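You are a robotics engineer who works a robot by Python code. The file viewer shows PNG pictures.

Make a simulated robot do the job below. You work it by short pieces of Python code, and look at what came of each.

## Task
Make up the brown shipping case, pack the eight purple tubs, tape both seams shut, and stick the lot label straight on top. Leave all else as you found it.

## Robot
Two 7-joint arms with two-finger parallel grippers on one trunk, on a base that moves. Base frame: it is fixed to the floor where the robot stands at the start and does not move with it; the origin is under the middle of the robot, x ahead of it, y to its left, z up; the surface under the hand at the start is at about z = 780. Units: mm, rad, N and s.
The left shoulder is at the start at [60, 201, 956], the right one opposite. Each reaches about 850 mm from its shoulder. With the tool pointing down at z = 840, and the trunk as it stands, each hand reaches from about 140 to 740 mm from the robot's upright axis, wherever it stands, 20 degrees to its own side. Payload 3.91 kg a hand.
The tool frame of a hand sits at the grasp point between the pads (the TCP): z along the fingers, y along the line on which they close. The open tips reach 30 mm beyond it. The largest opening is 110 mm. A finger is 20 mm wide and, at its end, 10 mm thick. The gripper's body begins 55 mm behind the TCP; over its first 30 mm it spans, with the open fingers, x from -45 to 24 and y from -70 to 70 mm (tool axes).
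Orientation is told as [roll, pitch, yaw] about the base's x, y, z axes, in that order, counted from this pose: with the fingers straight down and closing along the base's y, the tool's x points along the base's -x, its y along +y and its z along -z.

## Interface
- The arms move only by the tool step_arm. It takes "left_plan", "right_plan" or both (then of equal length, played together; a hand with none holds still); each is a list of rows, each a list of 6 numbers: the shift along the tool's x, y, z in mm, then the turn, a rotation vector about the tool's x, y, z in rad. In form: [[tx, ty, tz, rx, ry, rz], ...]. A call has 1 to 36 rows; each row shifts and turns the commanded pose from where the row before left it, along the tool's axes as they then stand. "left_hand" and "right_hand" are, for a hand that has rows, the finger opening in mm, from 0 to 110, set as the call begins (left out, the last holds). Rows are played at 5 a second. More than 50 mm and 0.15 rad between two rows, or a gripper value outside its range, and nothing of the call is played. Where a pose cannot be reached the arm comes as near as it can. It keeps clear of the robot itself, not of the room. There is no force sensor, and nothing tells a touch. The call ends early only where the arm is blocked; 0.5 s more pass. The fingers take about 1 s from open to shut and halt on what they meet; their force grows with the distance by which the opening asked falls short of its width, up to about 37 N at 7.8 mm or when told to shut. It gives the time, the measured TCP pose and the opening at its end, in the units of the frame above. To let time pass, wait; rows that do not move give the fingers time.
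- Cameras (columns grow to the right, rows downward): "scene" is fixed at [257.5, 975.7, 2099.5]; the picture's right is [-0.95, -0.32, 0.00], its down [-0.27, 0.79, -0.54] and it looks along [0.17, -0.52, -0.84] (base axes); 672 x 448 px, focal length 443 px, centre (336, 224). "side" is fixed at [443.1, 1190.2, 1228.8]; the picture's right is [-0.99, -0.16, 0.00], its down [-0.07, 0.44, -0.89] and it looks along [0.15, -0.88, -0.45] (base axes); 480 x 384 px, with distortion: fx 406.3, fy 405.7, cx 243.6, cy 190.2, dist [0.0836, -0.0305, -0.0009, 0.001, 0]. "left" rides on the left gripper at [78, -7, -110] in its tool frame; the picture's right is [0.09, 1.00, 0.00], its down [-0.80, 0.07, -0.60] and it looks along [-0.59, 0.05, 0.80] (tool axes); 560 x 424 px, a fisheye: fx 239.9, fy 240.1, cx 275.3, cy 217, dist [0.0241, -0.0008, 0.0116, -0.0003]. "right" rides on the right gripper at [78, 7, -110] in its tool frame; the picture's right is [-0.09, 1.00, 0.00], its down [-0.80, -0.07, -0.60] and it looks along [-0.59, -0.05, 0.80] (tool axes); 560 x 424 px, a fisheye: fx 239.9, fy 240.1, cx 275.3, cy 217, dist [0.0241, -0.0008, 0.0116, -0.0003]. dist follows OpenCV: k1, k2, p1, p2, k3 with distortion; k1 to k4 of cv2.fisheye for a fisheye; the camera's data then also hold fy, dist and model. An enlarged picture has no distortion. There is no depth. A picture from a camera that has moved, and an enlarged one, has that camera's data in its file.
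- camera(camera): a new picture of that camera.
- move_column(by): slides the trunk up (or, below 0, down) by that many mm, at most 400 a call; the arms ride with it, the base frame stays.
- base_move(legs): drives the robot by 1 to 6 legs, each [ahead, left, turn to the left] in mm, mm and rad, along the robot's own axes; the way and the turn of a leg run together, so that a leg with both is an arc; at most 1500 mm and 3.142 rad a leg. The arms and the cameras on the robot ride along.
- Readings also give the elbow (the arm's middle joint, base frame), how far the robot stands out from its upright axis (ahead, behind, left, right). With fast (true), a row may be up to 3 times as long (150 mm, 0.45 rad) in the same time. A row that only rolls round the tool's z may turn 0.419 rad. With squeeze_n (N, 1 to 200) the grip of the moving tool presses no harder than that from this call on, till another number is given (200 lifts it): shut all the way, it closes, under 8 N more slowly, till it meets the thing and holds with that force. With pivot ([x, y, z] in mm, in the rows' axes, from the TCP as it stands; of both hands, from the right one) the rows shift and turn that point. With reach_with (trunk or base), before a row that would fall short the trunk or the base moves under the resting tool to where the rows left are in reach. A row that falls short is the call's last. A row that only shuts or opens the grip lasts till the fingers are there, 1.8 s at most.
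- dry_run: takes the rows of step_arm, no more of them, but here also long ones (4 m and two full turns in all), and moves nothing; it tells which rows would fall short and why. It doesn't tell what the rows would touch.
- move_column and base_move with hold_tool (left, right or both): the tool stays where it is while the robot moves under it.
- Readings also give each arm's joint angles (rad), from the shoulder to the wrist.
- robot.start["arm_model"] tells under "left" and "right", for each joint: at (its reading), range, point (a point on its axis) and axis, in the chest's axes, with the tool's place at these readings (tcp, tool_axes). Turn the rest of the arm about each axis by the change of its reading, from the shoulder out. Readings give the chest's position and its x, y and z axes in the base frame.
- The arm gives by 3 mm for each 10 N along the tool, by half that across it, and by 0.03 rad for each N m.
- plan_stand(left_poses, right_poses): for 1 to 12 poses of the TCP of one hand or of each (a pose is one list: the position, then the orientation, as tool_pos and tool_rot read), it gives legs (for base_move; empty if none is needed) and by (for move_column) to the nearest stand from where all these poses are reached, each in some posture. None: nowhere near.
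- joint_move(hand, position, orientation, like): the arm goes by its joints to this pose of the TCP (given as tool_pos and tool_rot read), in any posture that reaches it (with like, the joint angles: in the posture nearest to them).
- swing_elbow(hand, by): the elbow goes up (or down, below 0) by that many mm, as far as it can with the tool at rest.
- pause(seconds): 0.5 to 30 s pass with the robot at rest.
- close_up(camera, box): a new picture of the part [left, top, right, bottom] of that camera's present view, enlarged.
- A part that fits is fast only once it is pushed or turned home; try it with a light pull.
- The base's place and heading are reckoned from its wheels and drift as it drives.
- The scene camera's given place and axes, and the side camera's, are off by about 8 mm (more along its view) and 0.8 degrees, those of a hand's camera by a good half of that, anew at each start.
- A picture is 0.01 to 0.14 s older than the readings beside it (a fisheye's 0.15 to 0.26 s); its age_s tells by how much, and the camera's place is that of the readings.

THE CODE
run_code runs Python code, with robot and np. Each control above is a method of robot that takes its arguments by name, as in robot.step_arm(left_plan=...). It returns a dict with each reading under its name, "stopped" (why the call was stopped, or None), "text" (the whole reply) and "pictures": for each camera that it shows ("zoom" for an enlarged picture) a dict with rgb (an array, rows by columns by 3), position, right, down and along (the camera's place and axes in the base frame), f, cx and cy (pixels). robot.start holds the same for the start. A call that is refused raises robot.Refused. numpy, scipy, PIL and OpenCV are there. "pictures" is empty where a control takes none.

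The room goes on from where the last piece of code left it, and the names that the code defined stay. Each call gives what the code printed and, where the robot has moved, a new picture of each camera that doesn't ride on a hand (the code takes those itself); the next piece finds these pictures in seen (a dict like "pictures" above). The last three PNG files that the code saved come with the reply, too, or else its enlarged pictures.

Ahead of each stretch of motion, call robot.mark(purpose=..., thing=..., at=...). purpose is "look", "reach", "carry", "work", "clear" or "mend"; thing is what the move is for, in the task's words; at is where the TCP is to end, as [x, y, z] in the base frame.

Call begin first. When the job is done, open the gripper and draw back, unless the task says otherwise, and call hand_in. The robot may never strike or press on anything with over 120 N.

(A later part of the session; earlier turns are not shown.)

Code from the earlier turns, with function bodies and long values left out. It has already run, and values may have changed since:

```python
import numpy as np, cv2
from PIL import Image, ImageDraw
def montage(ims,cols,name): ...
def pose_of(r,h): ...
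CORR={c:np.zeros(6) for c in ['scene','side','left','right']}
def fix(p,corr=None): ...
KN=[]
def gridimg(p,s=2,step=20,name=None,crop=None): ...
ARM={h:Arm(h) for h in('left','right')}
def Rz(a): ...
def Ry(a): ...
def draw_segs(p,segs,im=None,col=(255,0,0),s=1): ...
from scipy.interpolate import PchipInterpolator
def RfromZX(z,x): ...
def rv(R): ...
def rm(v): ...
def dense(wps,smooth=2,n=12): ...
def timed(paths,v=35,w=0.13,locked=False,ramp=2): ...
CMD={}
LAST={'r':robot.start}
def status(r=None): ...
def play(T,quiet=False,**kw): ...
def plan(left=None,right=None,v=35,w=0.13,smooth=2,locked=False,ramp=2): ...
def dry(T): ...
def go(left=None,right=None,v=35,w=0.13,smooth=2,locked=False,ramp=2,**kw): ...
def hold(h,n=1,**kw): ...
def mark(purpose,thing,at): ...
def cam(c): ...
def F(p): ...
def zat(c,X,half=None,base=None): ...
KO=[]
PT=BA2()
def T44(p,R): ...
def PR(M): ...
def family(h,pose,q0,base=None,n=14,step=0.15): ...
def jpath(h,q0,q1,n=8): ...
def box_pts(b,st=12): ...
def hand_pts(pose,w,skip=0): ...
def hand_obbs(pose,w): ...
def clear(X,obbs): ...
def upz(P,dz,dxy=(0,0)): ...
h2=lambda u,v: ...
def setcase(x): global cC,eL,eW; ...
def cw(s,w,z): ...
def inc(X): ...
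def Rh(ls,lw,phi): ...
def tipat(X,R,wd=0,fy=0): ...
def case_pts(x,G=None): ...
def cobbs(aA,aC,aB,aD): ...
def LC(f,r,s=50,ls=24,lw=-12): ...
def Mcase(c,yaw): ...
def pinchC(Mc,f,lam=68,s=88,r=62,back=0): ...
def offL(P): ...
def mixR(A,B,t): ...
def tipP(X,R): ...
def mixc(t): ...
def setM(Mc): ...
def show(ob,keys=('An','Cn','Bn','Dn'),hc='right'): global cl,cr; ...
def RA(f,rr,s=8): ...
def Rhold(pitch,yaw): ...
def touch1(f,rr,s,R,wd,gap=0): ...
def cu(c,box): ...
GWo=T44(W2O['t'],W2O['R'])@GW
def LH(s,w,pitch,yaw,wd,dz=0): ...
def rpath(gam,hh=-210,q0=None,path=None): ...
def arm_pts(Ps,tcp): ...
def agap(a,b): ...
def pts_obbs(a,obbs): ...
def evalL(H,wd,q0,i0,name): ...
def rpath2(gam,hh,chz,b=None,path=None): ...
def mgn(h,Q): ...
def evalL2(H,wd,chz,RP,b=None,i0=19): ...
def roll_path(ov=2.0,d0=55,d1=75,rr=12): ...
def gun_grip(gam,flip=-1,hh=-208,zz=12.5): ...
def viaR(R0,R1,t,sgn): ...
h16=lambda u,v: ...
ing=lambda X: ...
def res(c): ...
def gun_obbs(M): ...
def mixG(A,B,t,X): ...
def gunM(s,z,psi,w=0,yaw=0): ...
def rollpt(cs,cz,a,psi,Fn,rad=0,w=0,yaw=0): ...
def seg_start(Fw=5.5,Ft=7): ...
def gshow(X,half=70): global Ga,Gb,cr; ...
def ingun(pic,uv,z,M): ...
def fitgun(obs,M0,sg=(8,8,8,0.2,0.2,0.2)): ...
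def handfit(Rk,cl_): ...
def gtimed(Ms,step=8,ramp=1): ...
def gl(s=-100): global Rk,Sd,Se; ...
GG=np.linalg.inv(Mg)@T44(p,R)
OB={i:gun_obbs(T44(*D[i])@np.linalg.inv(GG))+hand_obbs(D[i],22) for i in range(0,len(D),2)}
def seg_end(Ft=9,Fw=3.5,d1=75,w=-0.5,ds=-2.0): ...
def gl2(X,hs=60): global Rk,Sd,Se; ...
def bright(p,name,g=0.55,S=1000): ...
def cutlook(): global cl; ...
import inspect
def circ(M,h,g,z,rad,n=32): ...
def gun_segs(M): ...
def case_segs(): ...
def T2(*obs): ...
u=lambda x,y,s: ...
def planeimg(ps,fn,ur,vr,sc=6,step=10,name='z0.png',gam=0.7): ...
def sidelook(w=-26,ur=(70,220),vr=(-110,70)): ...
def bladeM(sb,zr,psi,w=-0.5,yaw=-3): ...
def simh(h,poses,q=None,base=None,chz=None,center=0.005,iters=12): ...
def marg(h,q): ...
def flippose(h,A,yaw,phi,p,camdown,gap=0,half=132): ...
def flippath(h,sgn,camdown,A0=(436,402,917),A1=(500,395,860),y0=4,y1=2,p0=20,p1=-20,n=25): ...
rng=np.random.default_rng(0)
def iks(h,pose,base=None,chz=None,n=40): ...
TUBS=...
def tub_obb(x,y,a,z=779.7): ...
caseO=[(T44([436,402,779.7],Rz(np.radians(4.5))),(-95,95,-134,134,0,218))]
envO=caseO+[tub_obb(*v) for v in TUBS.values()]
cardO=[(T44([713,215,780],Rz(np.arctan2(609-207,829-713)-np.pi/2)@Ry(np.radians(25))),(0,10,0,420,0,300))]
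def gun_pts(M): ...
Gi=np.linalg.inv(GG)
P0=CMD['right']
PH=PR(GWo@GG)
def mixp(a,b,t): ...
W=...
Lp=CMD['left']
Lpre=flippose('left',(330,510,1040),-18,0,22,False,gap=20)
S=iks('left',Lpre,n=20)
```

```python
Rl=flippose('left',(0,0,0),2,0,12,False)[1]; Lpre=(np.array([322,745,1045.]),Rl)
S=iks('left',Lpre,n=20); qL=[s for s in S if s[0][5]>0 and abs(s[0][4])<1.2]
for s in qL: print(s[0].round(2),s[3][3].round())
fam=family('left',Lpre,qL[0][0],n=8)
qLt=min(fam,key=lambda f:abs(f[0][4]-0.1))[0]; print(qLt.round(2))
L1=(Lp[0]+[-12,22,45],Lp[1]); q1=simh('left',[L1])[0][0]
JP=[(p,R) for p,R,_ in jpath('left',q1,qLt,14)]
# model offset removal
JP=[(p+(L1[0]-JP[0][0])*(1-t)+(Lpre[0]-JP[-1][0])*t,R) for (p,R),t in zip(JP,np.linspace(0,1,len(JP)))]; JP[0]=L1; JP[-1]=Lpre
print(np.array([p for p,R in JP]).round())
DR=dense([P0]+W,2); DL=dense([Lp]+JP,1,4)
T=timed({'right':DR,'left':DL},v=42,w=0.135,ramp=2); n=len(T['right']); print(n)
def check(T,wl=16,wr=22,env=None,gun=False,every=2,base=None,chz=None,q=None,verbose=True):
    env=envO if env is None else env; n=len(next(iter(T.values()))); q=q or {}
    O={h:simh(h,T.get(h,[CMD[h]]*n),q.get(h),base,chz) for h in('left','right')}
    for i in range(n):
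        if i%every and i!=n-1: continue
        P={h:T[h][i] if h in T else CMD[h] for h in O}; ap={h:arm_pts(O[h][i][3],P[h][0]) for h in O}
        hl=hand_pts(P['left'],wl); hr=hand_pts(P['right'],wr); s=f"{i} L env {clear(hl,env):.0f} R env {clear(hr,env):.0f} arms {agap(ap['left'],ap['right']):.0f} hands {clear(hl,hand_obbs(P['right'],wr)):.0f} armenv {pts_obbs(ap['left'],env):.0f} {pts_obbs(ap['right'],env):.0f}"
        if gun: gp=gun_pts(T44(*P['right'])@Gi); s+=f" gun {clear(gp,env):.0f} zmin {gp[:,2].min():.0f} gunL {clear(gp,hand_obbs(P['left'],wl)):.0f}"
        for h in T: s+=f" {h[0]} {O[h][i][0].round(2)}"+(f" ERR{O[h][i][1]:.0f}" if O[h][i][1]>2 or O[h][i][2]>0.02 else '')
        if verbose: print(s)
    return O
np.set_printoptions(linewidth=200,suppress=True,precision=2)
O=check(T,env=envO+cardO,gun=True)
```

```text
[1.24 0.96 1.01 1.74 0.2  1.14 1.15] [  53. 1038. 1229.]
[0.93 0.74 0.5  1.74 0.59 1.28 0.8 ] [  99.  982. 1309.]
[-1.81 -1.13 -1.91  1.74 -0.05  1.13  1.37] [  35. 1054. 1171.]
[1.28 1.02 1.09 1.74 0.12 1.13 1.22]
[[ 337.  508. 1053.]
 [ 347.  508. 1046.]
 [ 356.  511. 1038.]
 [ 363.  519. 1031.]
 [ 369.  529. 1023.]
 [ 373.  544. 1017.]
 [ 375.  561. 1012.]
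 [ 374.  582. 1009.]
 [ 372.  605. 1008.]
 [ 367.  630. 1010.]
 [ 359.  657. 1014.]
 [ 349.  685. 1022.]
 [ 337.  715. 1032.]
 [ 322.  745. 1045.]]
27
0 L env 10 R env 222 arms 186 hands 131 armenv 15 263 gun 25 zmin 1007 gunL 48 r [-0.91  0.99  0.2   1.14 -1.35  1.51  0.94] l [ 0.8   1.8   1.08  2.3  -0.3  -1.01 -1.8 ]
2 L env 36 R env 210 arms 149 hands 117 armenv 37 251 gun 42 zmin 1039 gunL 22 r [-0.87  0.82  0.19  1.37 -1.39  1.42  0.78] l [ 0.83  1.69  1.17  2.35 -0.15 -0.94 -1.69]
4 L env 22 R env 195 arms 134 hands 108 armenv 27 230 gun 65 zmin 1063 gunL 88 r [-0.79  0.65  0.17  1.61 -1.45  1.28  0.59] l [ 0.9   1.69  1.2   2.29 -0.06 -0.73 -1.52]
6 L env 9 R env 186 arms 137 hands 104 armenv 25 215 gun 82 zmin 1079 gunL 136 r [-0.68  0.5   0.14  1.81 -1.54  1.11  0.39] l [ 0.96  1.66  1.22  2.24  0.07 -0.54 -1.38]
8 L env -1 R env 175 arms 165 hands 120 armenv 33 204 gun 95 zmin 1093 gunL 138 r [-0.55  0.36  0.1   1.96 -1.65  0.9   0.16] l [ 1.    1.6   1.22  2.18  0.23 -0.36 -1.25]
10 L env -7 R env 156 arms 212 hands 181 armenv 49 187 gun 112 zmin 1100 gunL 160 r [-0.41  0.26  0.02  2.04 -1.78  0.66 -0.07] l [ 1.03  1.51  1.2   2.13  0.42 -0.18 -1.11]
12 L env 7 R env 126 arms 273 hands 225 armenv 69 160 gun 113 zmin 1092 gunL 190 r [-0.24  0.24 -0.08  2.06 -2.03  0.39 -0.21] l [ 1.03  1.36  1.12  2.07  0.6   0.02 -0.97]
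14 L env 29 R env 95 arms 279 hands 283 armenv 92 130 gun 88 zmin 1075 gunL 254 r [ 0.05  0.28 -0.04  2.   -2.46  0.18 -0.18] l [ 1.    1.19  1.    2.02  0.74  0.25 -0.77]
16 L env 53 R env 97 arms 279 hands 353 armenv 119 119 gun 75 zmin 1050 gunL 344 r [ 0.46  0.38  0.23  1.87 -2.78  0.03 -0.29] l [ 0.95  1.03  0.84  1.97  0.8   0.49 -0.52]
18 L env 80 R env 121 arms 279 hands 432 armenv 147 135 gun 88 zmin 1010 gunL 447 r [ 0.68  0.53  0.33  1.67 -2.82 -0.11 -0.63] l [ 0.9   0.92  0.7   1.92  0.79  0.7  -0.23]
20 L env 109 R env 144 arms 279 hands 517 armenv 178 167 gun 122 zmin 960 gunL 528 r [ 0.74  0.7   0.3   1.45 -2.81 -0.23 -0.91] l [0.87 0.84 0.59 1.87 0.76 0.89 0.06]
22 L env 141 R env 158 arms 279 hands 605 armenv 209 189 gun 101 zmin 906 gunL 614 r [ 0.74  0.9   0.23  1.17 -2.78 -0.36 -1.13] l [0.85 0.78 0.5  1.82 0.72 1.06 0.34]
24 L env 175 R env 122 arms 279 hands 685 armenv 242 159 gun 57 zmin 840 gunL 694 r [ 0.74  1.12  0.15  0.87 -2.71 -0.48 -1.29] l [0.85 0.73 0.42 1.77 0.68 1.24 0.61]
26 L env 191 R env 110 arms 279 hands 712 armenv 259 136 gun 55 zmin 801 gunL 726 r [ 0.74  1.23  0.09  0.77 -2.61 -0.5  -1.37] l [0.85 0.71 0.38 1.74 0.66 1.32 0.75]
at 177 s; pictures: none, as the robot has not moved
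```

```python
def jblend(h,qa,qb,Pa,Pb,n=14,bump=(0,0,0),pw=1.0):
    JP=[(p,R) for p,R,_ in jpath(h,qa,qb,n)]; ts=np.linspace(0,1,n)
    da=Pa[0]-JP[0][0]; db=Pb[0]-JP[-1][0]; ra=rv(Pa[1]@JP[0][1].T); rb=rv(Pb[1]@JP[-1][1].T)
    return [(p+da*(1-t)+db*t+np.array(bump)*np.sin(np.pi*t**pw),rm(ra*(1-t)+rb*t)@R) for (p,R),t in zip(JP,ts)]
L1=(Lp[0]+[-15,15,35],Lp[1]); q1=simh('left',[L1])[0][0]
JL=jblend('left',q1,qLt,L1,Lpre,14,(-10,0,42))
Rab=(PH[0]+[-5,8,110],PH[1]); qH=simh('right',[Rab],[0.65,1.29,-0.15,0.73,0.95,0.55,1.55],iters=30)[0][0]; print(qH)
JR=jblend('right',np.array(LAST['r']['right_joint angles']),qH,P0,Rab,14,(-30,0,60),0.8)
print(np.array([p for p,R in JR]).round())
DR=dense(JR+[(PH[0]+[0,0,22],PH[1])],1,4); DL=dense([Lp]+JL,1,4)
T=timed({'right':DR,'left':DL},v=44,w=0.135,ramp=2); n=len(T['right']); print(n)
O=check(T,env=envO+cardO,gun=True)
```

```text
[ 0.55  1.02 -0.25  0.94  0.89  0.6   1.69]
[[ 406.  682. 1204.]
 [ 424.  640. 1185.]
 [ 440.  600. 1160.]
 [ 452.  562. 1136.]
 [ 465.  525. 1113.]
 [ 479.  488. 1091.]
 [ 496.  449. 1070.]
 [ 515.  406. 1050.]
 [ 535.  355. 1030.]
 [ 554.  297. 1010.]
 [ 569.  229.  990.]
 [ 575.  153.  969.]
 [ 570.   70.  949.]
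 [ 551.  -18.  929.]]
32
0 L env 8 R env 218 arms 188 hands 134 armenv 15 260 gun 22 zmin 993 gunL 55 r [-0.9   1.02  0.2   1.09 -1.32  1.52  0.98] l [ 0.8   1.81  1.08  2.3  -0.31 -1.01 -1.8 ]
2 L env 32 R env 181 arms 155 hands 109 armenv 36 234 gun -3 zmin 962 gunL 26 r [-0.8   0.99  0.22  1.08 -1.18  1.51  1.02] l [ 0.81  1.71  1.15  2.36 -0.18 -0.98 -1.7 ]
4 L env 30 R env 141 arms 129 hands 106 armenv 33 201 gun -9 zmin 932 gunL -4 r [-0.68  0.96  0.23  1.09 -1.03  1.48  1.09] l [ 0.86  1.68  1.2   2.32 -0.08 -0.82 -1.55]
6 L env 28 R env 107 arms 112 hands 91 armenv 35 172 gun -15 zmin 912 gunL -5 r [-0.55  0.93  0.24  1.1  -0.89  1.43  1.18] l [ 0.9   1.64  1.24  2.29  0.04 -0.67 -1.42]
8 L env 25 R env 82 arms 111 hands 76 armenv 40 149 gun -36 zmin 900 gunL -4 r [-0.43  0.91  0.25  1.11 -0.76  1.37  1.27] l [ 0.95  1.59  1.26  2.26  0.18 -0.53 -1.3 ]
10 L env 23 R env 62 arms 129 hands 82 armenv 49 130 gun -45 zmin 896 gunL 8 r [-0.3   0.89  0.25  1.12 -0.64  1.29  1.35] l [ 0.98  1.53  1.27  2.22  0.33 -0.38 -1.19]
12 L env 23 R env 43 arms 165 hands 106 armenv 62 111 gun -54 zmin 895 gunL 35 r [-0.17  0.88  0.25  1.13 -0.53  1.21  1.44] l [ 1.01  1.43  1.25  2.18  0.5  -0.23 -1.08]
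14 L env 22 R env 22 arms 214 hands 129 armenv 77 92 gun -64 zmin 897 gunL 67 r [-0.05  0.88  0.24  1.13 -0.42  1.12  1.51] l [ 1.03  1.3   1.2   2.14  0.66 -0.05 -0.97]
16 L env 31 R env 3 arms 273 hands 177 armenv 95 72 gun -72 zmin 899 gunL 99 r [ 0.07  0.88  0.24  1.13 -0.32  1.03  1.58] l [ 1.02  1.14  1.09  2.1   0.79  0.16 -0.82]
18 L env 47 R env -5 arms 279 hands 244 armenv 115 51 gun -51 zmin 901 gunL 162 r [ 0.19  0.89  0.23  1.12 -0.21  0.94  1.65] l [ 0.98  1.    0.95  2.05  0.85  0.38 -0.62]
20 L env 67 R env -1 arms 279 hands 323 armenv 136 39 gun -29 zmin 903 gunL 243 r [ 0.3   0.9   0.23  1.1  -0.11  0.84  1.72] l [ 0.93  0.89  0.82  2.    0.84  0.58 -0.38]
22 L env 90 R env 47 arms 279 hands 403 armenv 158 67 gun -2 zmin 903 gunL 337 r [ 0.42  0.92  0.22  1.07 -0.01  0.76  1.78] l [ 0.9   0.82  0.7   1.95  0.81  0.75 -0.14]
24 L env 114 R env 94 arms 279 hands 485 armenv 182 119 gun 4 zmin 901 gunL 446 r [0.53 0.95 0.22 1.04 0.08 0.67 1.84] l [0.88 0.78 0.61 1.9  0.77 0.9  0.09]
26 L env 139 R env 118 arms 279 hands 572 armenv 207 172 gun 49 zmin 896 gunL 554 r [0.63 0.97 0.21 1.01 0.18 0.58 1.9 ] l [0.86 0.75 0.53 1.85 0.73 1.04 0.32]
28 L env 166 R env 150 arms 279 hands 657 armenv 233 189 gun 69 zmin 879 gunL 659 r [0.74 1.03 0.21 0.95 0.27 0.5  1.95] l [0.86 0.73 0.45 1.8  0.69 1.18 0.54]
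30 L env 187 R env 113 arms 279 hands 704 armenv 255 143 gun 55 zmin 815 gunL 717 r [0.78 1.2  0.24 0.81 0.3  0.47 1.89] l [0.85 0.72 0.4  1.75 0.66 1.29 0.71]
31 L env 191 R env 110 arms 279 hands 712 armenv 259 136 gun 55 zmin 801 gunL 726 r [0.79 1.24 0.24 0.77 0.31 0.47 1.87] l [0.85 0.71 0.39 1.74 0.65 1.32 0.75]
at 177 s; pictures: none, as the robot has not moved
```

```python
def curve(pts,n=60):
    pts=np.array(pts,float); s=np.concatenate([[0],np.cumsum(np.linalg.norm(np.diff(pts,axis=0),axis=1))]); s/=s[-1]
    return PchipInterpolator(s,pts)(np.linspace(0,1,n))
def Rat(Ps,t):
    x=np.clip(t,0,1)*(len(Ps)-1); i=min(int(x),len(Ps)-2); return mixR(Ps[i][1],Ps[i+1][1],x-i)
C=curve([P0[0],(415,640,1250),(425,520,1255),(440,330,1190),(490,130,1065),Rab[0],PH[0]+[0,0,22]],50)
DR=[(p,Rat(JR,t/0.9)) for p,t in zip(C,np.linspace(0,1,50))]; DR[0]=P0
T=timed({'right':DR,'left':DL},v=44,w=0.135,ramp=2); n=len(T['right']); print(n)
O=check(T,env=envO+cardO,gun=True)
dry(T)
```

```text
33
0 L env 7 R env 230 arms 199 hands 147 armenv 14 273 gun 32 zmin 1008 gunL 53 r [-0.91  1.01  0.21  1.06 -1.31  1.54  0.95] l [ 0.8   1.81  1.08  2.3  -0.31 -1.01 -1.8 ]
2 L env 32 R env 240 arms 206 hands 167 armenv 36 294 gun 43 zmin 1030 gunL 27 r [-0.85  0.94  0.22  0.96 -1.16  1.62  0.88] l [ 0.81  1.71  1.15  2.36 -0.18 -0.98 -1.7 ]
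4 L env 31 R env 225 arms 199 hands 165 armenv 33 286 gun 32 zmin 1028 gunL -7 r [-0.72  0.83  0.24  1.   -1.    1.63  0.94] l [ 0.85  1.68  1.19  2.33 -0.09 -0.83 -1.55]
6 L env 28 R env 222 arms 204 hands 165 armenv 34 286 gun 34 zmin 1031 gunL -5 r [-0.58  0.72  0.23  1.05 -0.84  1.63  1.  ] l [ 0.9   1.65  1.23  2.3   0.02 -0.68 -1.42]
8 L env 26 R env 212 arms 217 hands 161 armenv 39 279 gun 32 zmin 1030 gunL -5 r [-0.43  0.63  0.22  1.11 -0.69  1.58  1.08] l [ 0.94  1.6   1.26  2.26  0.16 -0.54 -1.31]
10 L env 23 R env 192 arms 240 hands 166 armenv 47 259 gun 26 zmin 1023 gunL -4 r [-0.27  0.56  0.19  1.18 -0.54  1.5   1.14] l [ 0.98  1.54  1.27  2.23  0.3  -0.41 -1.2 ]
12 L env 23 R env 166 arms 277 hands 197 armenv 59 235 gun 18 zmin 1016 gunL -0 r [-0.12  0.52  0.16  1.23 -0.4   1.41  1.19] l [ 1.01  1.45  1.26  2.19  0.46 -0.26 -1.09]
14 L env 22 R env 140 arms 279 hands 247 armenv 74 210 gun 14 zmin 1012 gunL 54 r [ 0.03  0.5   0.13  1.25 -0.27  1.33  1.23] l [ 1.03  1.33  1.21  2.15  0.62 -0.1  -0.99]
16 L env 28 R env 116 arms 279 hands 299 armenv 90 185 gun 6 zmin 1004 gunL 121 r [ 0.16  0.52  0.09  1.24 -0.13  1.24  1.28] l [ 1.02  1.19  1.13  2.11  0.75  0.1  -0.86]
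18 L env 42 R env 101 arms 279 hands 354 armenv 109 170 gun -4 zmin 994 gunL 207 r [ 0.29  0.56  0.07  1.23 -0.01  1.16  1.33] l [ 0.99  1.04  1.    2.07  0.83  0.31 -0.68]
20 L env 61 R env 107 arms 279 hands 409 armenv 129 169 gun -11 zmin 982 gunL 271 r [0.4  0.61 0.05 1.2  0.12 1.06 1.39] l [ 0.95  0.92  0.86  2.02  0.84  0.51 -0.46]
22 L env 81 R env 133 arms 279 hands 470 armenv 150 178 gun -7 zmin 968 gunL 350 r [0.49 0.68 0.04 1.16 0.23 0.97 1.47] l [ 0.91  0.85  0.75  1.97  0.82  0.69 -0.22]
24 L env 104 R env 177 arms 279 hands 532 armenv 173 202 gun 57 zmin 952 gunL 451 r [0.57 0.77 0.02 1.08 0.34 0.88 1.56] l [0.89 0.8  0.65 1.92 0.78 0.84 0.01]
26 L env 128 R env 180 arms 279 hands 597 armenv 197 229 gun 99 zmin 932 gunL 561 r [0.62 0.88 0.01 0.98 0.44 0.78 1.67] l [0.87 0.76 0.56 1.87 0.74 0.98 0.23]
28 L env 154 R env 162 arms 279 hands 651 armenv 221 211 gun 96 zmin 906 gunL 642 r [ 0.65  0.97 -0.    0.94  0.53  0.62  1.79] l [0.86 0.74 0.49 1.82 0.7  1.12 0.44]
30 L env 179 R env 119 arms 279 hands 691 armenv 246 158 gun 58 zmin 844 gunL 701 r [0.69 1.12 0.02 0.85 0.59 0.52 1.78] l [0.86 0.72 0.42 1.77 0.67 1.25 0.65]
32 L env 191 R env 110 arms 279 hands 712 armenv 259 136 gun 55 zmin 801 gunL 726 r [0.72 1.23 0.04 0.77 0.6  0.51 1.74] l [0.86 0.71 0.39 1.74 0.65 1.31 0.75]
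33 rows; every row is in reach
at 177 s; pictures: scene, side
```

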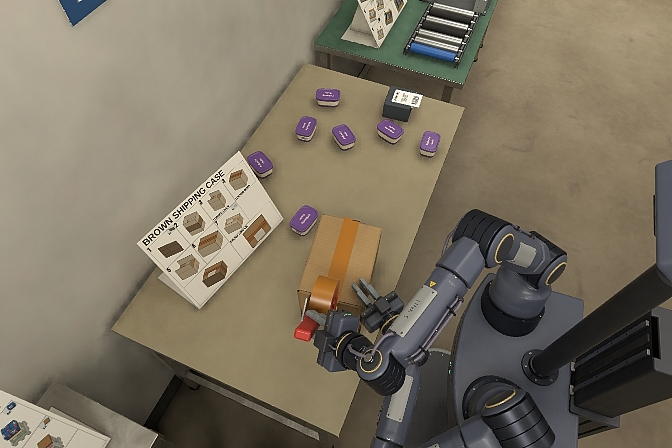

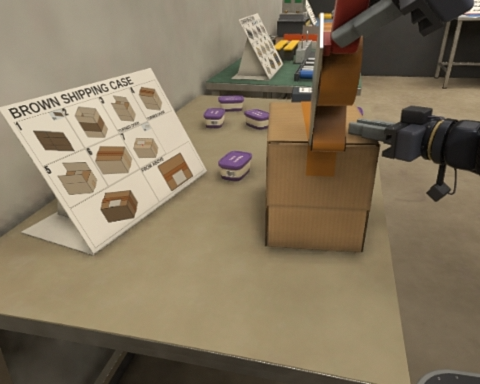

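```python
C=curve([P0[0],(430,655,1255),(465,540,1280),(485,350,1240),(515,140,1120),Rab[0]+[0,0,15],PH[0]+[0,0,22]],50)
DR=[(p,Rat(JR,t/0.9)) for p,t in zip(C,np.linspace(0,1,50))]; DR[0]=P0
L1=(Lp[0]+[-45,25,28],Lp[1]); q1=simh('left',[L1])[0][0]
JL=jblend('left',q1,qLt,L1,Lpre,14,(-40,0,30))
DL=dense([Lp,(Lp[0]+[-8,5,14],Lp[1])]+JL,1,4)
T=timed({'right':DR,'left':DL},v=44,w=0.135,ramp=2); n=len(T['right']); print(n)
O=check(T,env=envO+cardO,gun=True)
print(np.array([(T44(*p)@Gi)[:3,3] for p in T['right'][::3]]).round())
```

```text
33
0 L env 7 R env 232 arms 203 hands 150 armenv 15 275 gun 34 zmin 1009 gunL 57 r [-0.91  1.02  0.2   1.04 -1.32  1.54  0.93] l [ 0.8   1.81  1.07  2.3  -0.32 -1.02 -1.81]
2 L env 24 R env 252 arms 218 hands 202 armenv 61 305 gun 55 zmin 1037 gunL 65 r [-0.86  1.02  0.22  0.8  -1.17  1.64  0.81] l [ 0.85  1.74  1.05  2.46 -0.29 -1.08 -1.74]
4 L env 18 R env 249 arms 235 hands 237 armenv 57 310 gun 56 zmin 1049 gunL 55 r [-0.74  0.96  0.23  0.7  -1.03  1.72  0.79] l [ 0.89  1.72  1.08  2.44 -0.22 -0.94 -1.58]
6 L env 12 R env 246 arms 255 hands 253 armenv 54 311 gun 59 zmin 1056 gunL 60 r [-0.6   0.88  0.24  0.69 -0.89  1.75  0.85] l [ 0.95  1.69  1.12  2.42 -0.13 -0.79 -1.43]
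8 L env 6 R env 240 arms 279 hands 248 armenv 54 307 gun 60 zmin 1058 gunL 62 r [-0.44  0.8   0.25  0.74 -0.74  1.74  0.96] l [ 1.    1.65  1.14  2.4  -0.02 -0.65 -1.29]
10 L env 3 R env 226 arms 279 hands 256 armenv 57 294 gun 60 zmin 1058 gunL 70 r [-0.28  0.73  0.25  0.81 -0.6   1.69  1.06] l [ 1.05  1.6   1.17  2.37  0.11 -0.51 -1.17]
12 L env 1 R env 208 arms 279 hands 280 armenv 63 276 gun 60 zmin 1058 gunL 96 r [-0.12  0.68  0.24  0.84 -0.46  1.63  1.15] l [ 1.09  1.53  1.18  2.34  0.25 -0.36 -1.05]
14 L env 8 R env 184 arms 279 hands 314 armenv 74 253 gun 58 zmin 1056 gunL 141 r [ 0.03  0.66  0.22  0.87 -0.33  1.56  1.23] l [ 1.12  1.43  1.17  2.3   0.4  -0.21 -0.94]
16 L env 20 R env 160 arms 279 hands 356 armenv 87 228 gun 49 zmin 1047 gunL 203 r [ 0.18  0.66  0.21  0.9  -0.21  1.46  1.32] l [ 1.13  1.31  1.13  2.25  0.55 -0.03 -0.83]
18 L env 37 R env 144 arms 279 hands 403 armenv 104 213 gun 37 zmin 1034 gunL 253 r [ 0.32  0.67  0.19  0.92 -0.1   1.36  1.4 ] l [ 1.12  1.17  1.05  2.2   0.67  0.17 -0.69]
20 L env 56 R env 143 arms 279 hands 455 armenv 124 207 gun 27 zmin 1020 gunL 315 r [0.43 0.7  0.17 0.93 0.01 1.24 1.49] l [ 1.08  1.02  0.94  2.14  0.74  0.38 -0.51]
22 L env 78 R env 162 arms 279 hands 504 armenv 145 213 gun 19 zmin 1001 gunL 393 r [0.53 0.75 0.16 0.93 0.11 1.11 1.58] l [ 1.03  0.91  0.81  2.08  0.75  0.58 -0.28]
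24 L env 101 R env 198 arms 279 hands 559 armenv 169 228 gun 77 zmin 977 gunL 487 r [0.61 0.82 0.14 0.9  0.2  0.98 1.68] l [ 0.98  0.83  0.7   2.01  0.73  0.76 -0.04]
26 L env 126 R env 201 arms 279 hands 614 armenv 193 244 gun 108 zmin 948 gunL 583 r [0.67 0.9  0.13 0.88 0.29 0.82 1.78] l [0.94 0.78 0.61 1.94 0.7  0.93 0.19]
28 L env 152 R env 161 arms 279 hands 657 armenv 219 212 gun 101 zmin 913 gunL 650 r [0.7  0.97 0.11 0.92 0.38 0.61 1.89] l [0.92 0.75 0.53 1.86 0.67 1.08 0.43]
30 L env 178 R env 119 arms 279 hands 692 armenv 246 158 gun 58 zmin 844 gunL 702 r [0.74 1.12 0.14 0.85 0.43 0.5  1.86] l [0.89 0.73 0.47 1.78 0.64 1.23 0.66]
32 L env 191 R env 110 arms 279 hands 712 armenv 259 136 gun 55 zmin 801 gunL 726 r [0.76 1.23 0.15 0.77 0.44 0.49 1.81] l [0.89 0.72 0.44 1.74 0.63 1.3  0.77]
[[ 418.  577. 1026.]
 [ 399.  568. 1064.]
 [ 387.  536. 1080.]
 [ 394.  513. 1083.]
 [ 430.  485. 1086.]
 [ 493.  442. 1084.]
 [ 570.  374. 1069.]
 [ 648.  282. 1047.]
 [ 716.  159. 1012.]
 [ 758.   33.  963.]
 [ 770.  -33.  875.]]
at 177 s; pictures: none, as the robot has not moved
```

```python
L1=(Lp[0]+[-40,25,38],Lp[1]); q1=simh('left',[L1])[0][0]
JL=jblend('left',q1,qLt,L1,Lpre,14,(-35,0,48))
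DL=dense([Lp,(Lp[0]+[-6,4,16],Lp[1])]+JL,1,4)
T=timed({'right':DR,'left':DL},v=44,w=0.135,ramp=2)
O=check(T,env=envO+cardO,gun=True,verbose=False)
print(min(clear(hand_pts(p,16),envO) for p in T['left'][2:]),min(clear(gun_pts(T44(*a)@Gi),hand_obbs(b,16)) for a,b in zip(T['right'],T['left'])))
mark('carry','tape gun back to its place',PH[0])
play(T)
Mg=T44(*pose_of(LAST['r'],'right'))@Gi
Sd=zat('scene',(650,0,810),half=70); Se=zat('side',(650,0,810),half=50); cr=cam('right')
for p,n_,s in((cr,'z0.png',1.6),(Sd,'z1.png',1.5),(Se,'z2.png',2)): draw_segs(F(p),gun_segs(Mg),s=s).save(n_)
```

```text
23.59573073624402 37.71986148491599
left pos [ 322.3  742.2 1044.3] err [ 0.3 -2.8 -0.7] rot err [ 0. -0.  0.] w 15.6 q [0.81 0.7  0.32 1.75 0.69 1.33 0.71] elbow [ 113.  959. 1326.]
right pos [554.1 -30.5 839.7] err [-2.  -4.7 -1.3] rot err [ 0.    0.01 -0.  ] w 21.7 q [0.81 1.24 0.29 0.76 0.22 0.48 1.92] elbow [ 176.   66. 1159.]
t 185.0 base [-98.5, 525.2, -0.007] chest [-98.5, 524.5, 1137.7]
at 185 s; pictures: scene, side, z0.png, z1.png, z2.png
```

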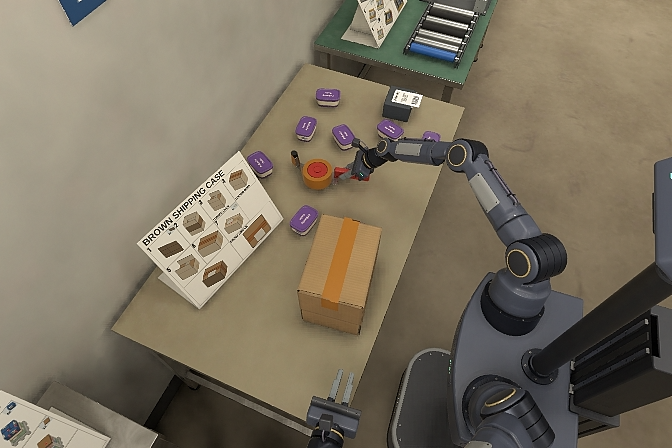

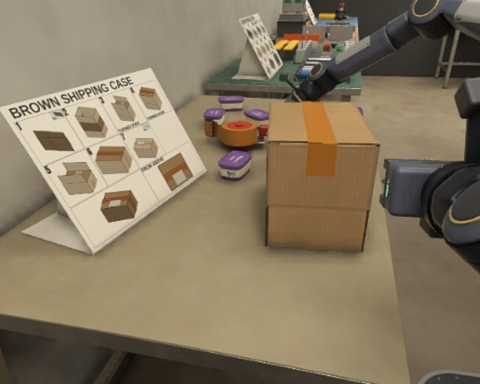

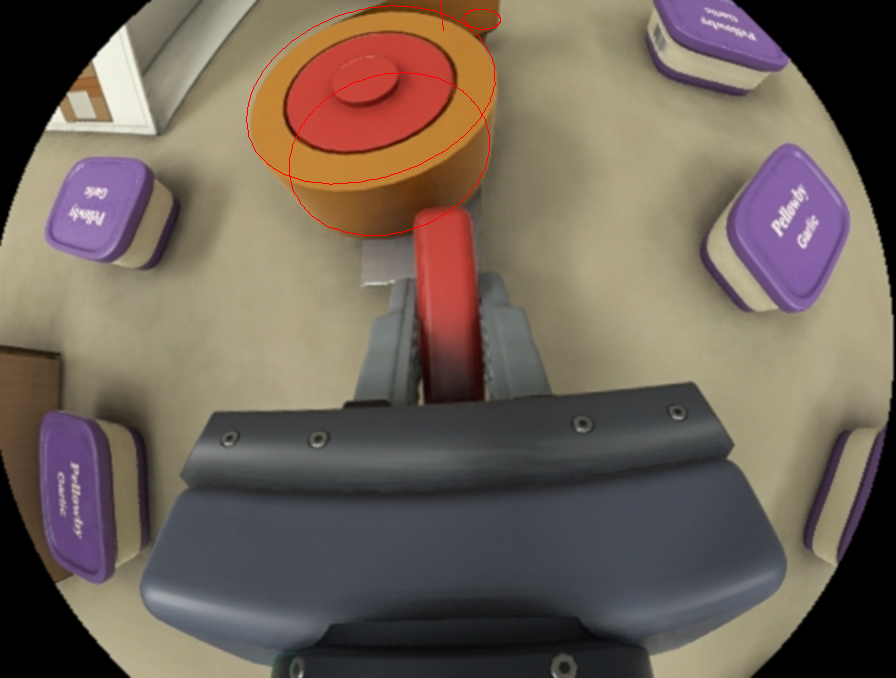

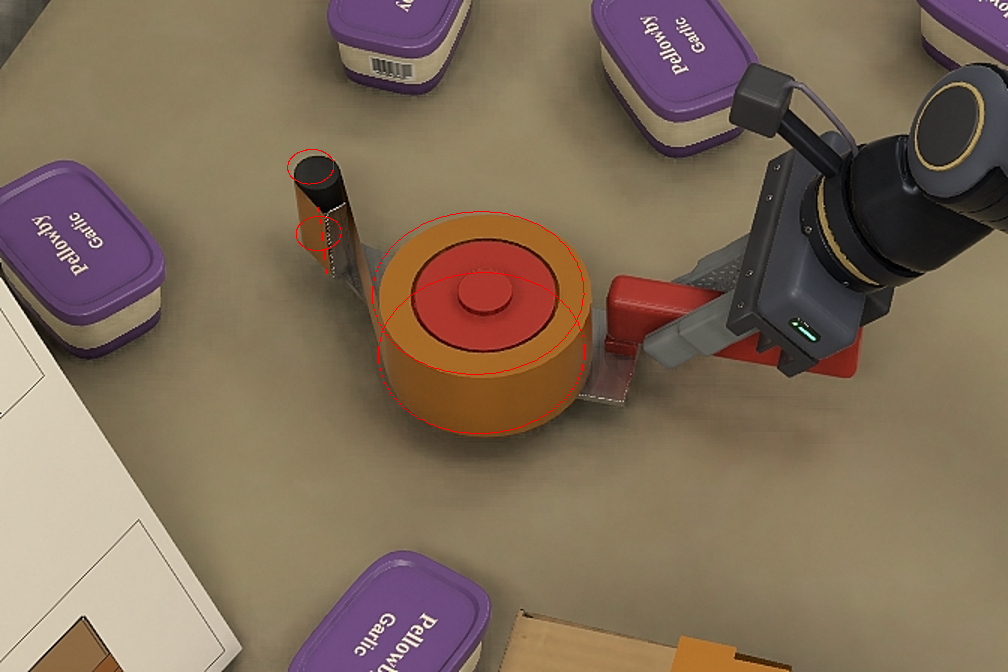

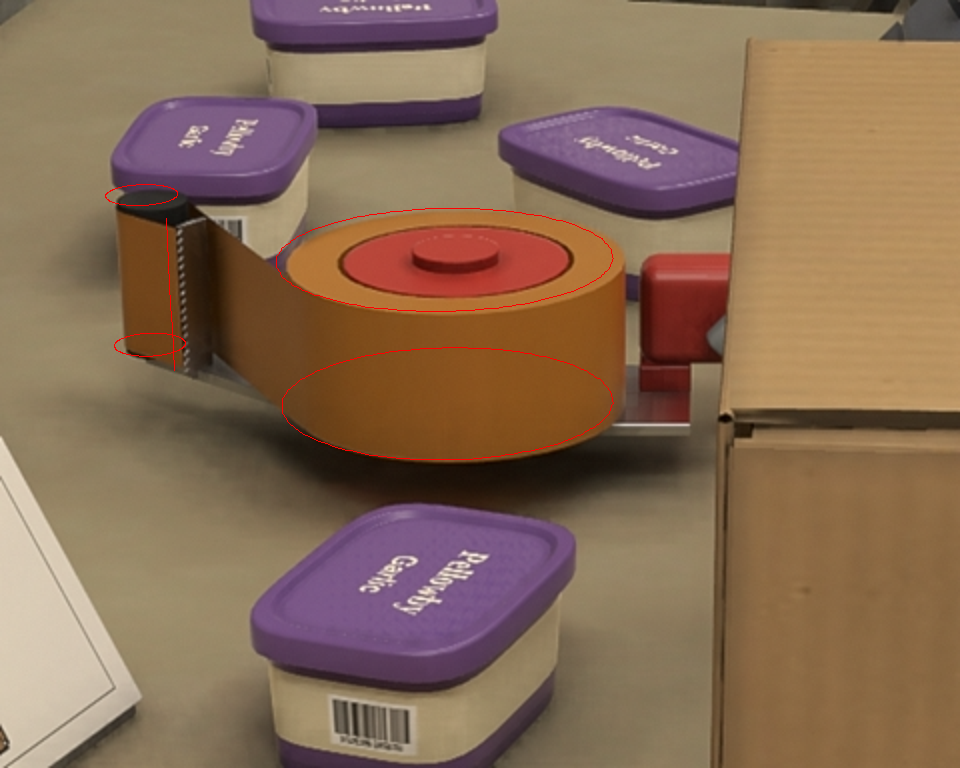

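```python
Pd=(PH[0]+[3,3,2.0],PH[1])
go(right=[Pd],v=10,ramp=1,quiet=True)
mark('clear','tape gun',(372,150,985))
hold('right',1,right_hand=60,quiet=True)
Rr=flippose('right',(0,0,0),0,0,45,False)[1]; Rpre=(np.array([372,150,985.]),Rr)
P1=(Pd[0]+[-25,0,60],Pd[1])
T=plan(right=[P1,(np.array([450,50,965.]),mixR(Pd[1],Rr,0.5)),Rpre],v=42)
O=check(T,wr=60,verbose=True,every=2)
```

```text
0 L env 191 R env 94 arms 279 hands 710 armenv 259 136 r [0.81 1.25 0.3  0.78 0.24 0.45 1.9 ]
2 L env 191 R env 127 arms 279 hands 692 armenv 259 178 r [0.87 1.07 0.35 0.99 0.24 0.5  1.8 ]
4 L env 191 R env 128 arms 279 hands 669 armenv 259 190 r [0.94 0.98 0.43 1.08 0.21 0.68 1.64]
6 L env 191 R env 125 arms 279 hands 648 armenv 259 196 r [0.98 0.92 0.47 1.12 0.18 0.87 1.49]
8 L env 191 R env 125 arms 279 hands 614 armenv 259 197 r [0.99 0.89 0.5  1.15 0.13 1.04 1.36]
10 L env 191 R env 123 arms 279 hands 582 armenv 259 175 r [0.98 0.86 0.52 1.19 0.08 1.18 1.24]
12 L env 191 R env 95 arms 279 hands 554 armenv 259 146 r [0.95 0.84 0.54 1.25 0.02 1.29 1.13]
14 L env 191 R env 83 arms 279 hands 541 armenv 259 131 r [ 0.93  0.83  0.54  1.28 -0.01  1.33  1.07]
at 188 s; pictures: scene, side
```

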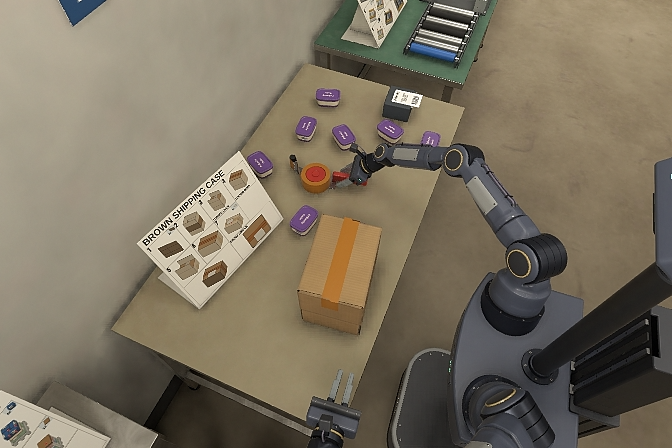

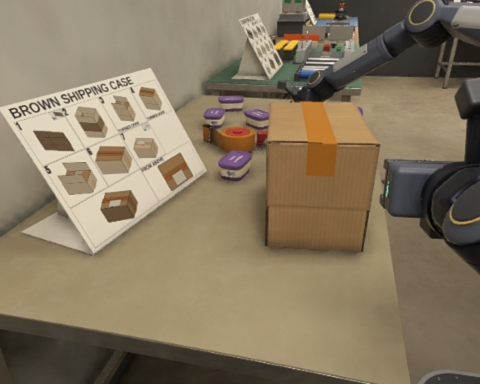

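```python
play(T)
def drive(dx,dy,dth=0,**kw):
    """world shift of the base; commanded poses ride along"""
    b0=np.array(LAST['r']['robot x, y, heading']); d=Rz(-b0[2])[:2,:2]@np.array([dx,dy])
    r=robot.base_move(legs=[[float(d[0]),float(d[1]),float(dth)]],**kw); LAST['r']=r
    if r.get('stopped'): print(r['text'])
    b1=np.array(r['robot x, y, heading']); R=Rz(b1[2]-b0[2])
    for h in CMD:
        if kw.get('hold_tool') in(h,'both'): continue
        p,Q=CMD[h]; CMD[h]=(R@(p-[b0[0],b0[1],0])+[b1[0],b1[1],0],R@Q)
    status(); return r
mark('reach','shipping case, both end walls',(420,605,1045))
drive(95,-135,0)
Sd=zat('scene',(436,402,900),half=100); Se=zat('side',(436,500,880),half=110)
gridimg(Sd,1.6,20,'z0.png'); gridimg(Se,2,20,'z1.png')
cl=cam('left'); cr=cam('right'); montage([Image.fromarray(c['rgb']).resize((840,636),Image.LANCZOS) for c in(cl,cr)],2,'z2.png')
```

```text
left pos [ 322.3  742.7 1044.2] err [ 0.3 -2.3 -0.8] rot err [ 0.   -0.    0.01] w 15.6 q [0.8  0.7  0.32 1.75 0.69 1.33 0.71] elbow [ 113.  960. 1329.]
right pos [372.5 151.1 984.2] err [ 0.5  1.1 -0.8] rot err [-0.    0.01 -0.  ] w 59.7 q [ 0.97  0.85  0.63  1.28 -0.08  1.34  1.13] elbow [  98.   48. 1276.]
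t 191.1 base [-98.5, 525.1, -0.007] chest [-98.7, 525.1, 1136.7]
left pos [ 416.6  610.5 1043. ] err [ 4.5 -1.2 -2. ] rot err [ 0.   -0.    0.01] w 15.6 q [0.8  0.7  0.32 1.75 0.69 1.33 0.71] elbow [ 207.  826. 1327.]
right pos [466.4  19.5 984.7] err [ 9.   3.2 -0.3] rot err [-0.    0.01  0.01] w 59.7 q [ 0.97  0.85  0.63  1.28 -0.08  1.34  1.13] elbow [ 193.  -83. 1275.]
t 192.9 base [-10.1, 395.2, -0.015] chest [-6.5, 391.6, 1137.1]
at 193 s; pictures: scene, side, z0.png, z1.png, z2.png
```

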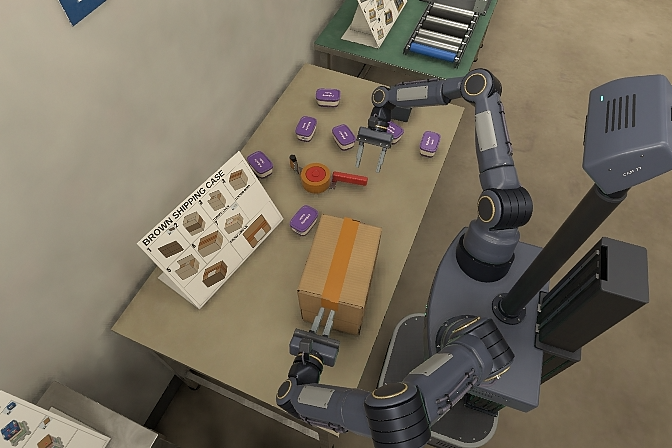

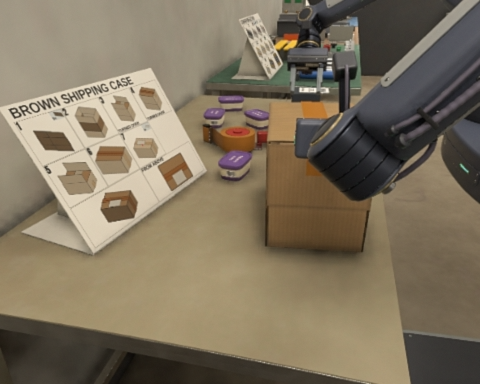

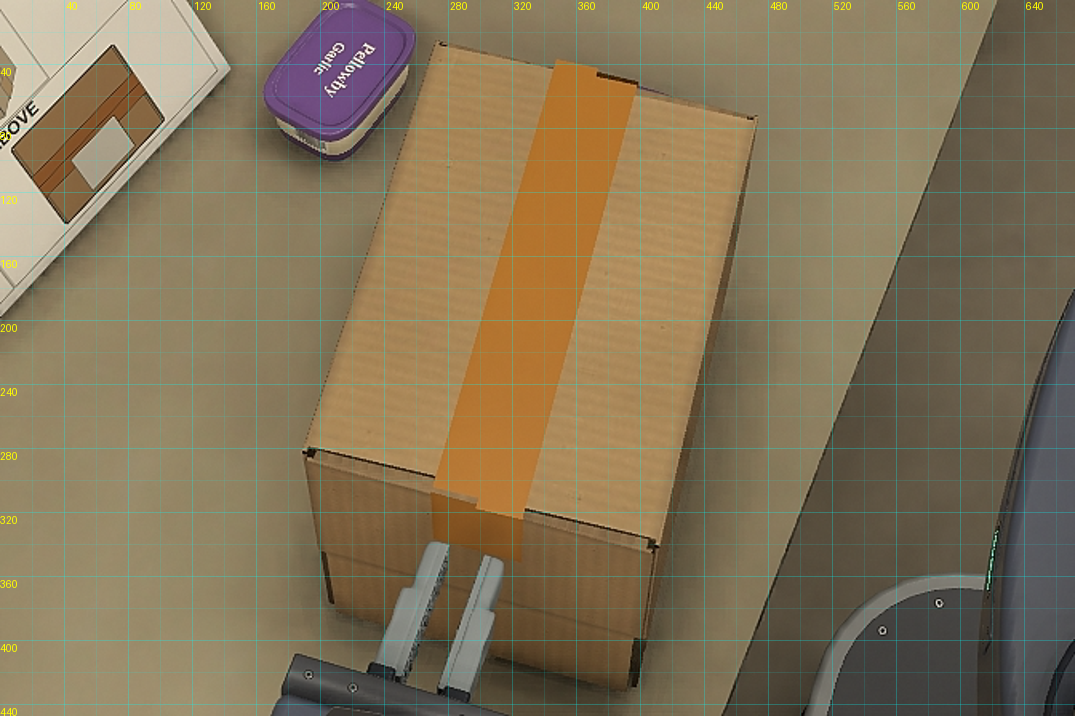

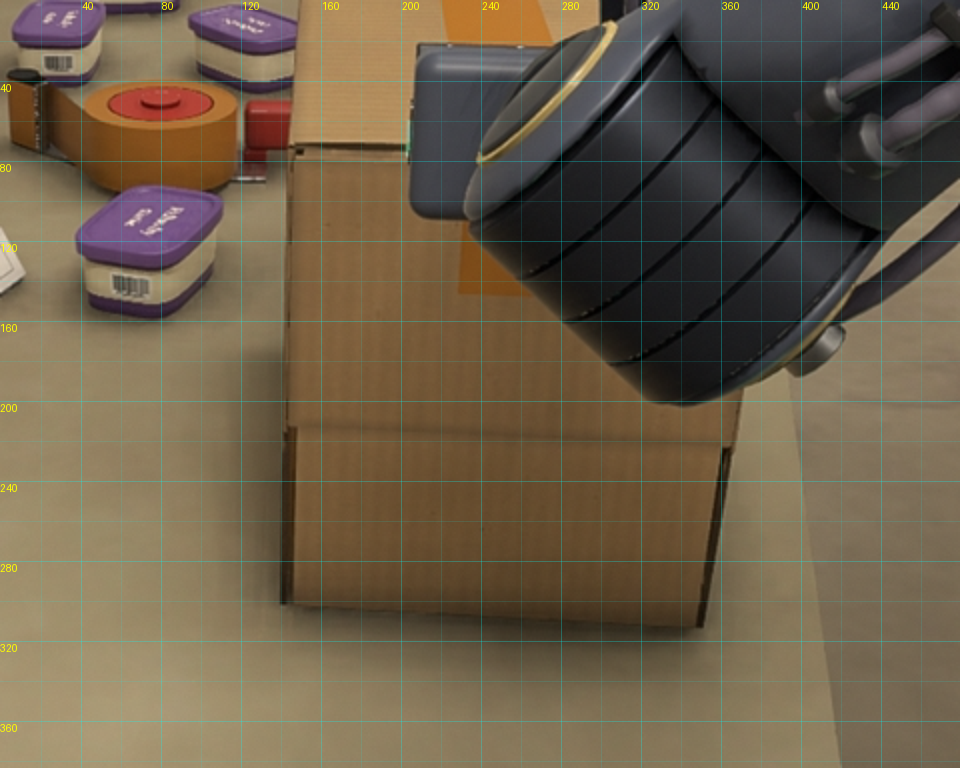

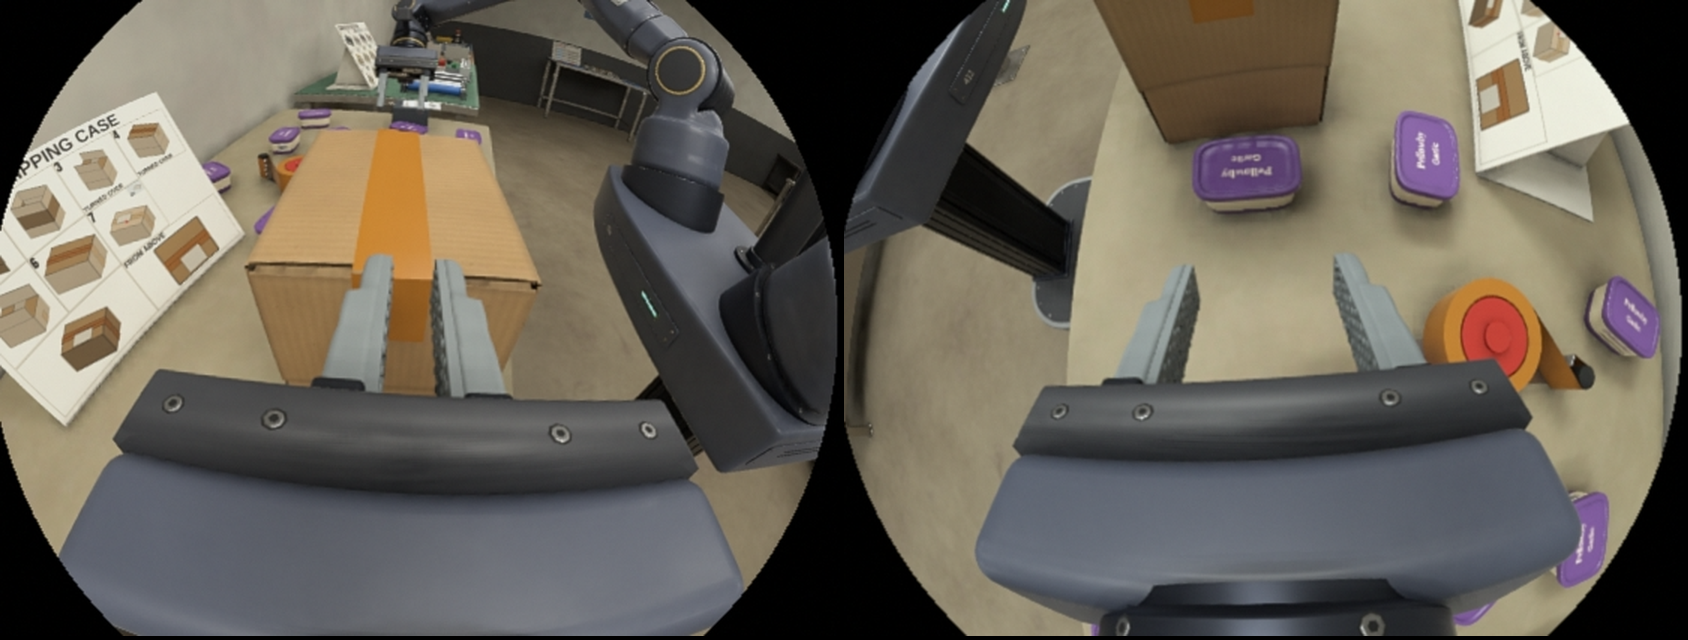

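```python
def refresh():
    r=robot.camera(camera='scene'); 
    if 'left_tool_pos' in r: LAST['r']=r
    return r
r=refresh(); print(r['text'][:900])
print({k:np.round(v,1).tolist() for k,v in PT.items()}); print(len(OB),len(KN),len(KO)); print(CORR)
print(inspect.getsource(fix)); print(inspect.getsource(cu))
```

```text
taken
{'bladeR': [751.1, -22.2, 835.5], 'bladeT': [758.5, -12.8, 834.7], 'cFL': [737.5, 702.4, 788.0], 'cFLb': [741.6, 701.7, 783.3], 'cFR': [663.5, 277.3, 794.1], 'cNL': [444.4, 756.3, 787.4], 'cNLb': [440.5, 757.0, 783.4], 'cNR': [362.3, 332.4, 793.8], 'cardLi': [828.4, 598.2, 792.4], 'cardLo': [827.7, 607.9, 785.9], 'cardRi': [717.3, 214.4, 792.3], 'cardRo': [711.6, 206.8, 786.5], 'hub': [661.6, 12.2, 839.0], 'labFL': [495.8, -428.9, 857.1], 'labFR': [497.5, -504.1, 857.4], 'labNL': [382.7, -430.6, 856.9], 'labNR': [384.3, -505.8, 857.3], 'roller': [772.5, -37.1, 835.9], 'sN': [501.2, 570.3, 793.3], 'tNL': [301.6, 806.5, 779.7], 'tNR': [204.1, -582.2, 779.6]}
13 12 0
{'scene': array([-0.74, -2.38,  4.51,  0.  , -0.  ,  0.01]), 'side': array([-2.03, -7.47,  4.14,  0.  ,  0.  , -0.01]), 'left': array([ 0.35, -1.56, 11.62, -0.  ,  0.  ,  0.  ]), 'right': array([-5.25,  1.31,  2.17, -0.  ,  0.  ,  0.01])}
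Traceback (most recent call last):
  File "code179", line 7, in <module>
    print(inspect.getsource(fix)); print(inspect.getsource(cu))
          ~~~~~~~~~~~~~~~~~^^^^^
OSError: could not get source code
at 193 s; pictures: none, as the robot has not moved
```

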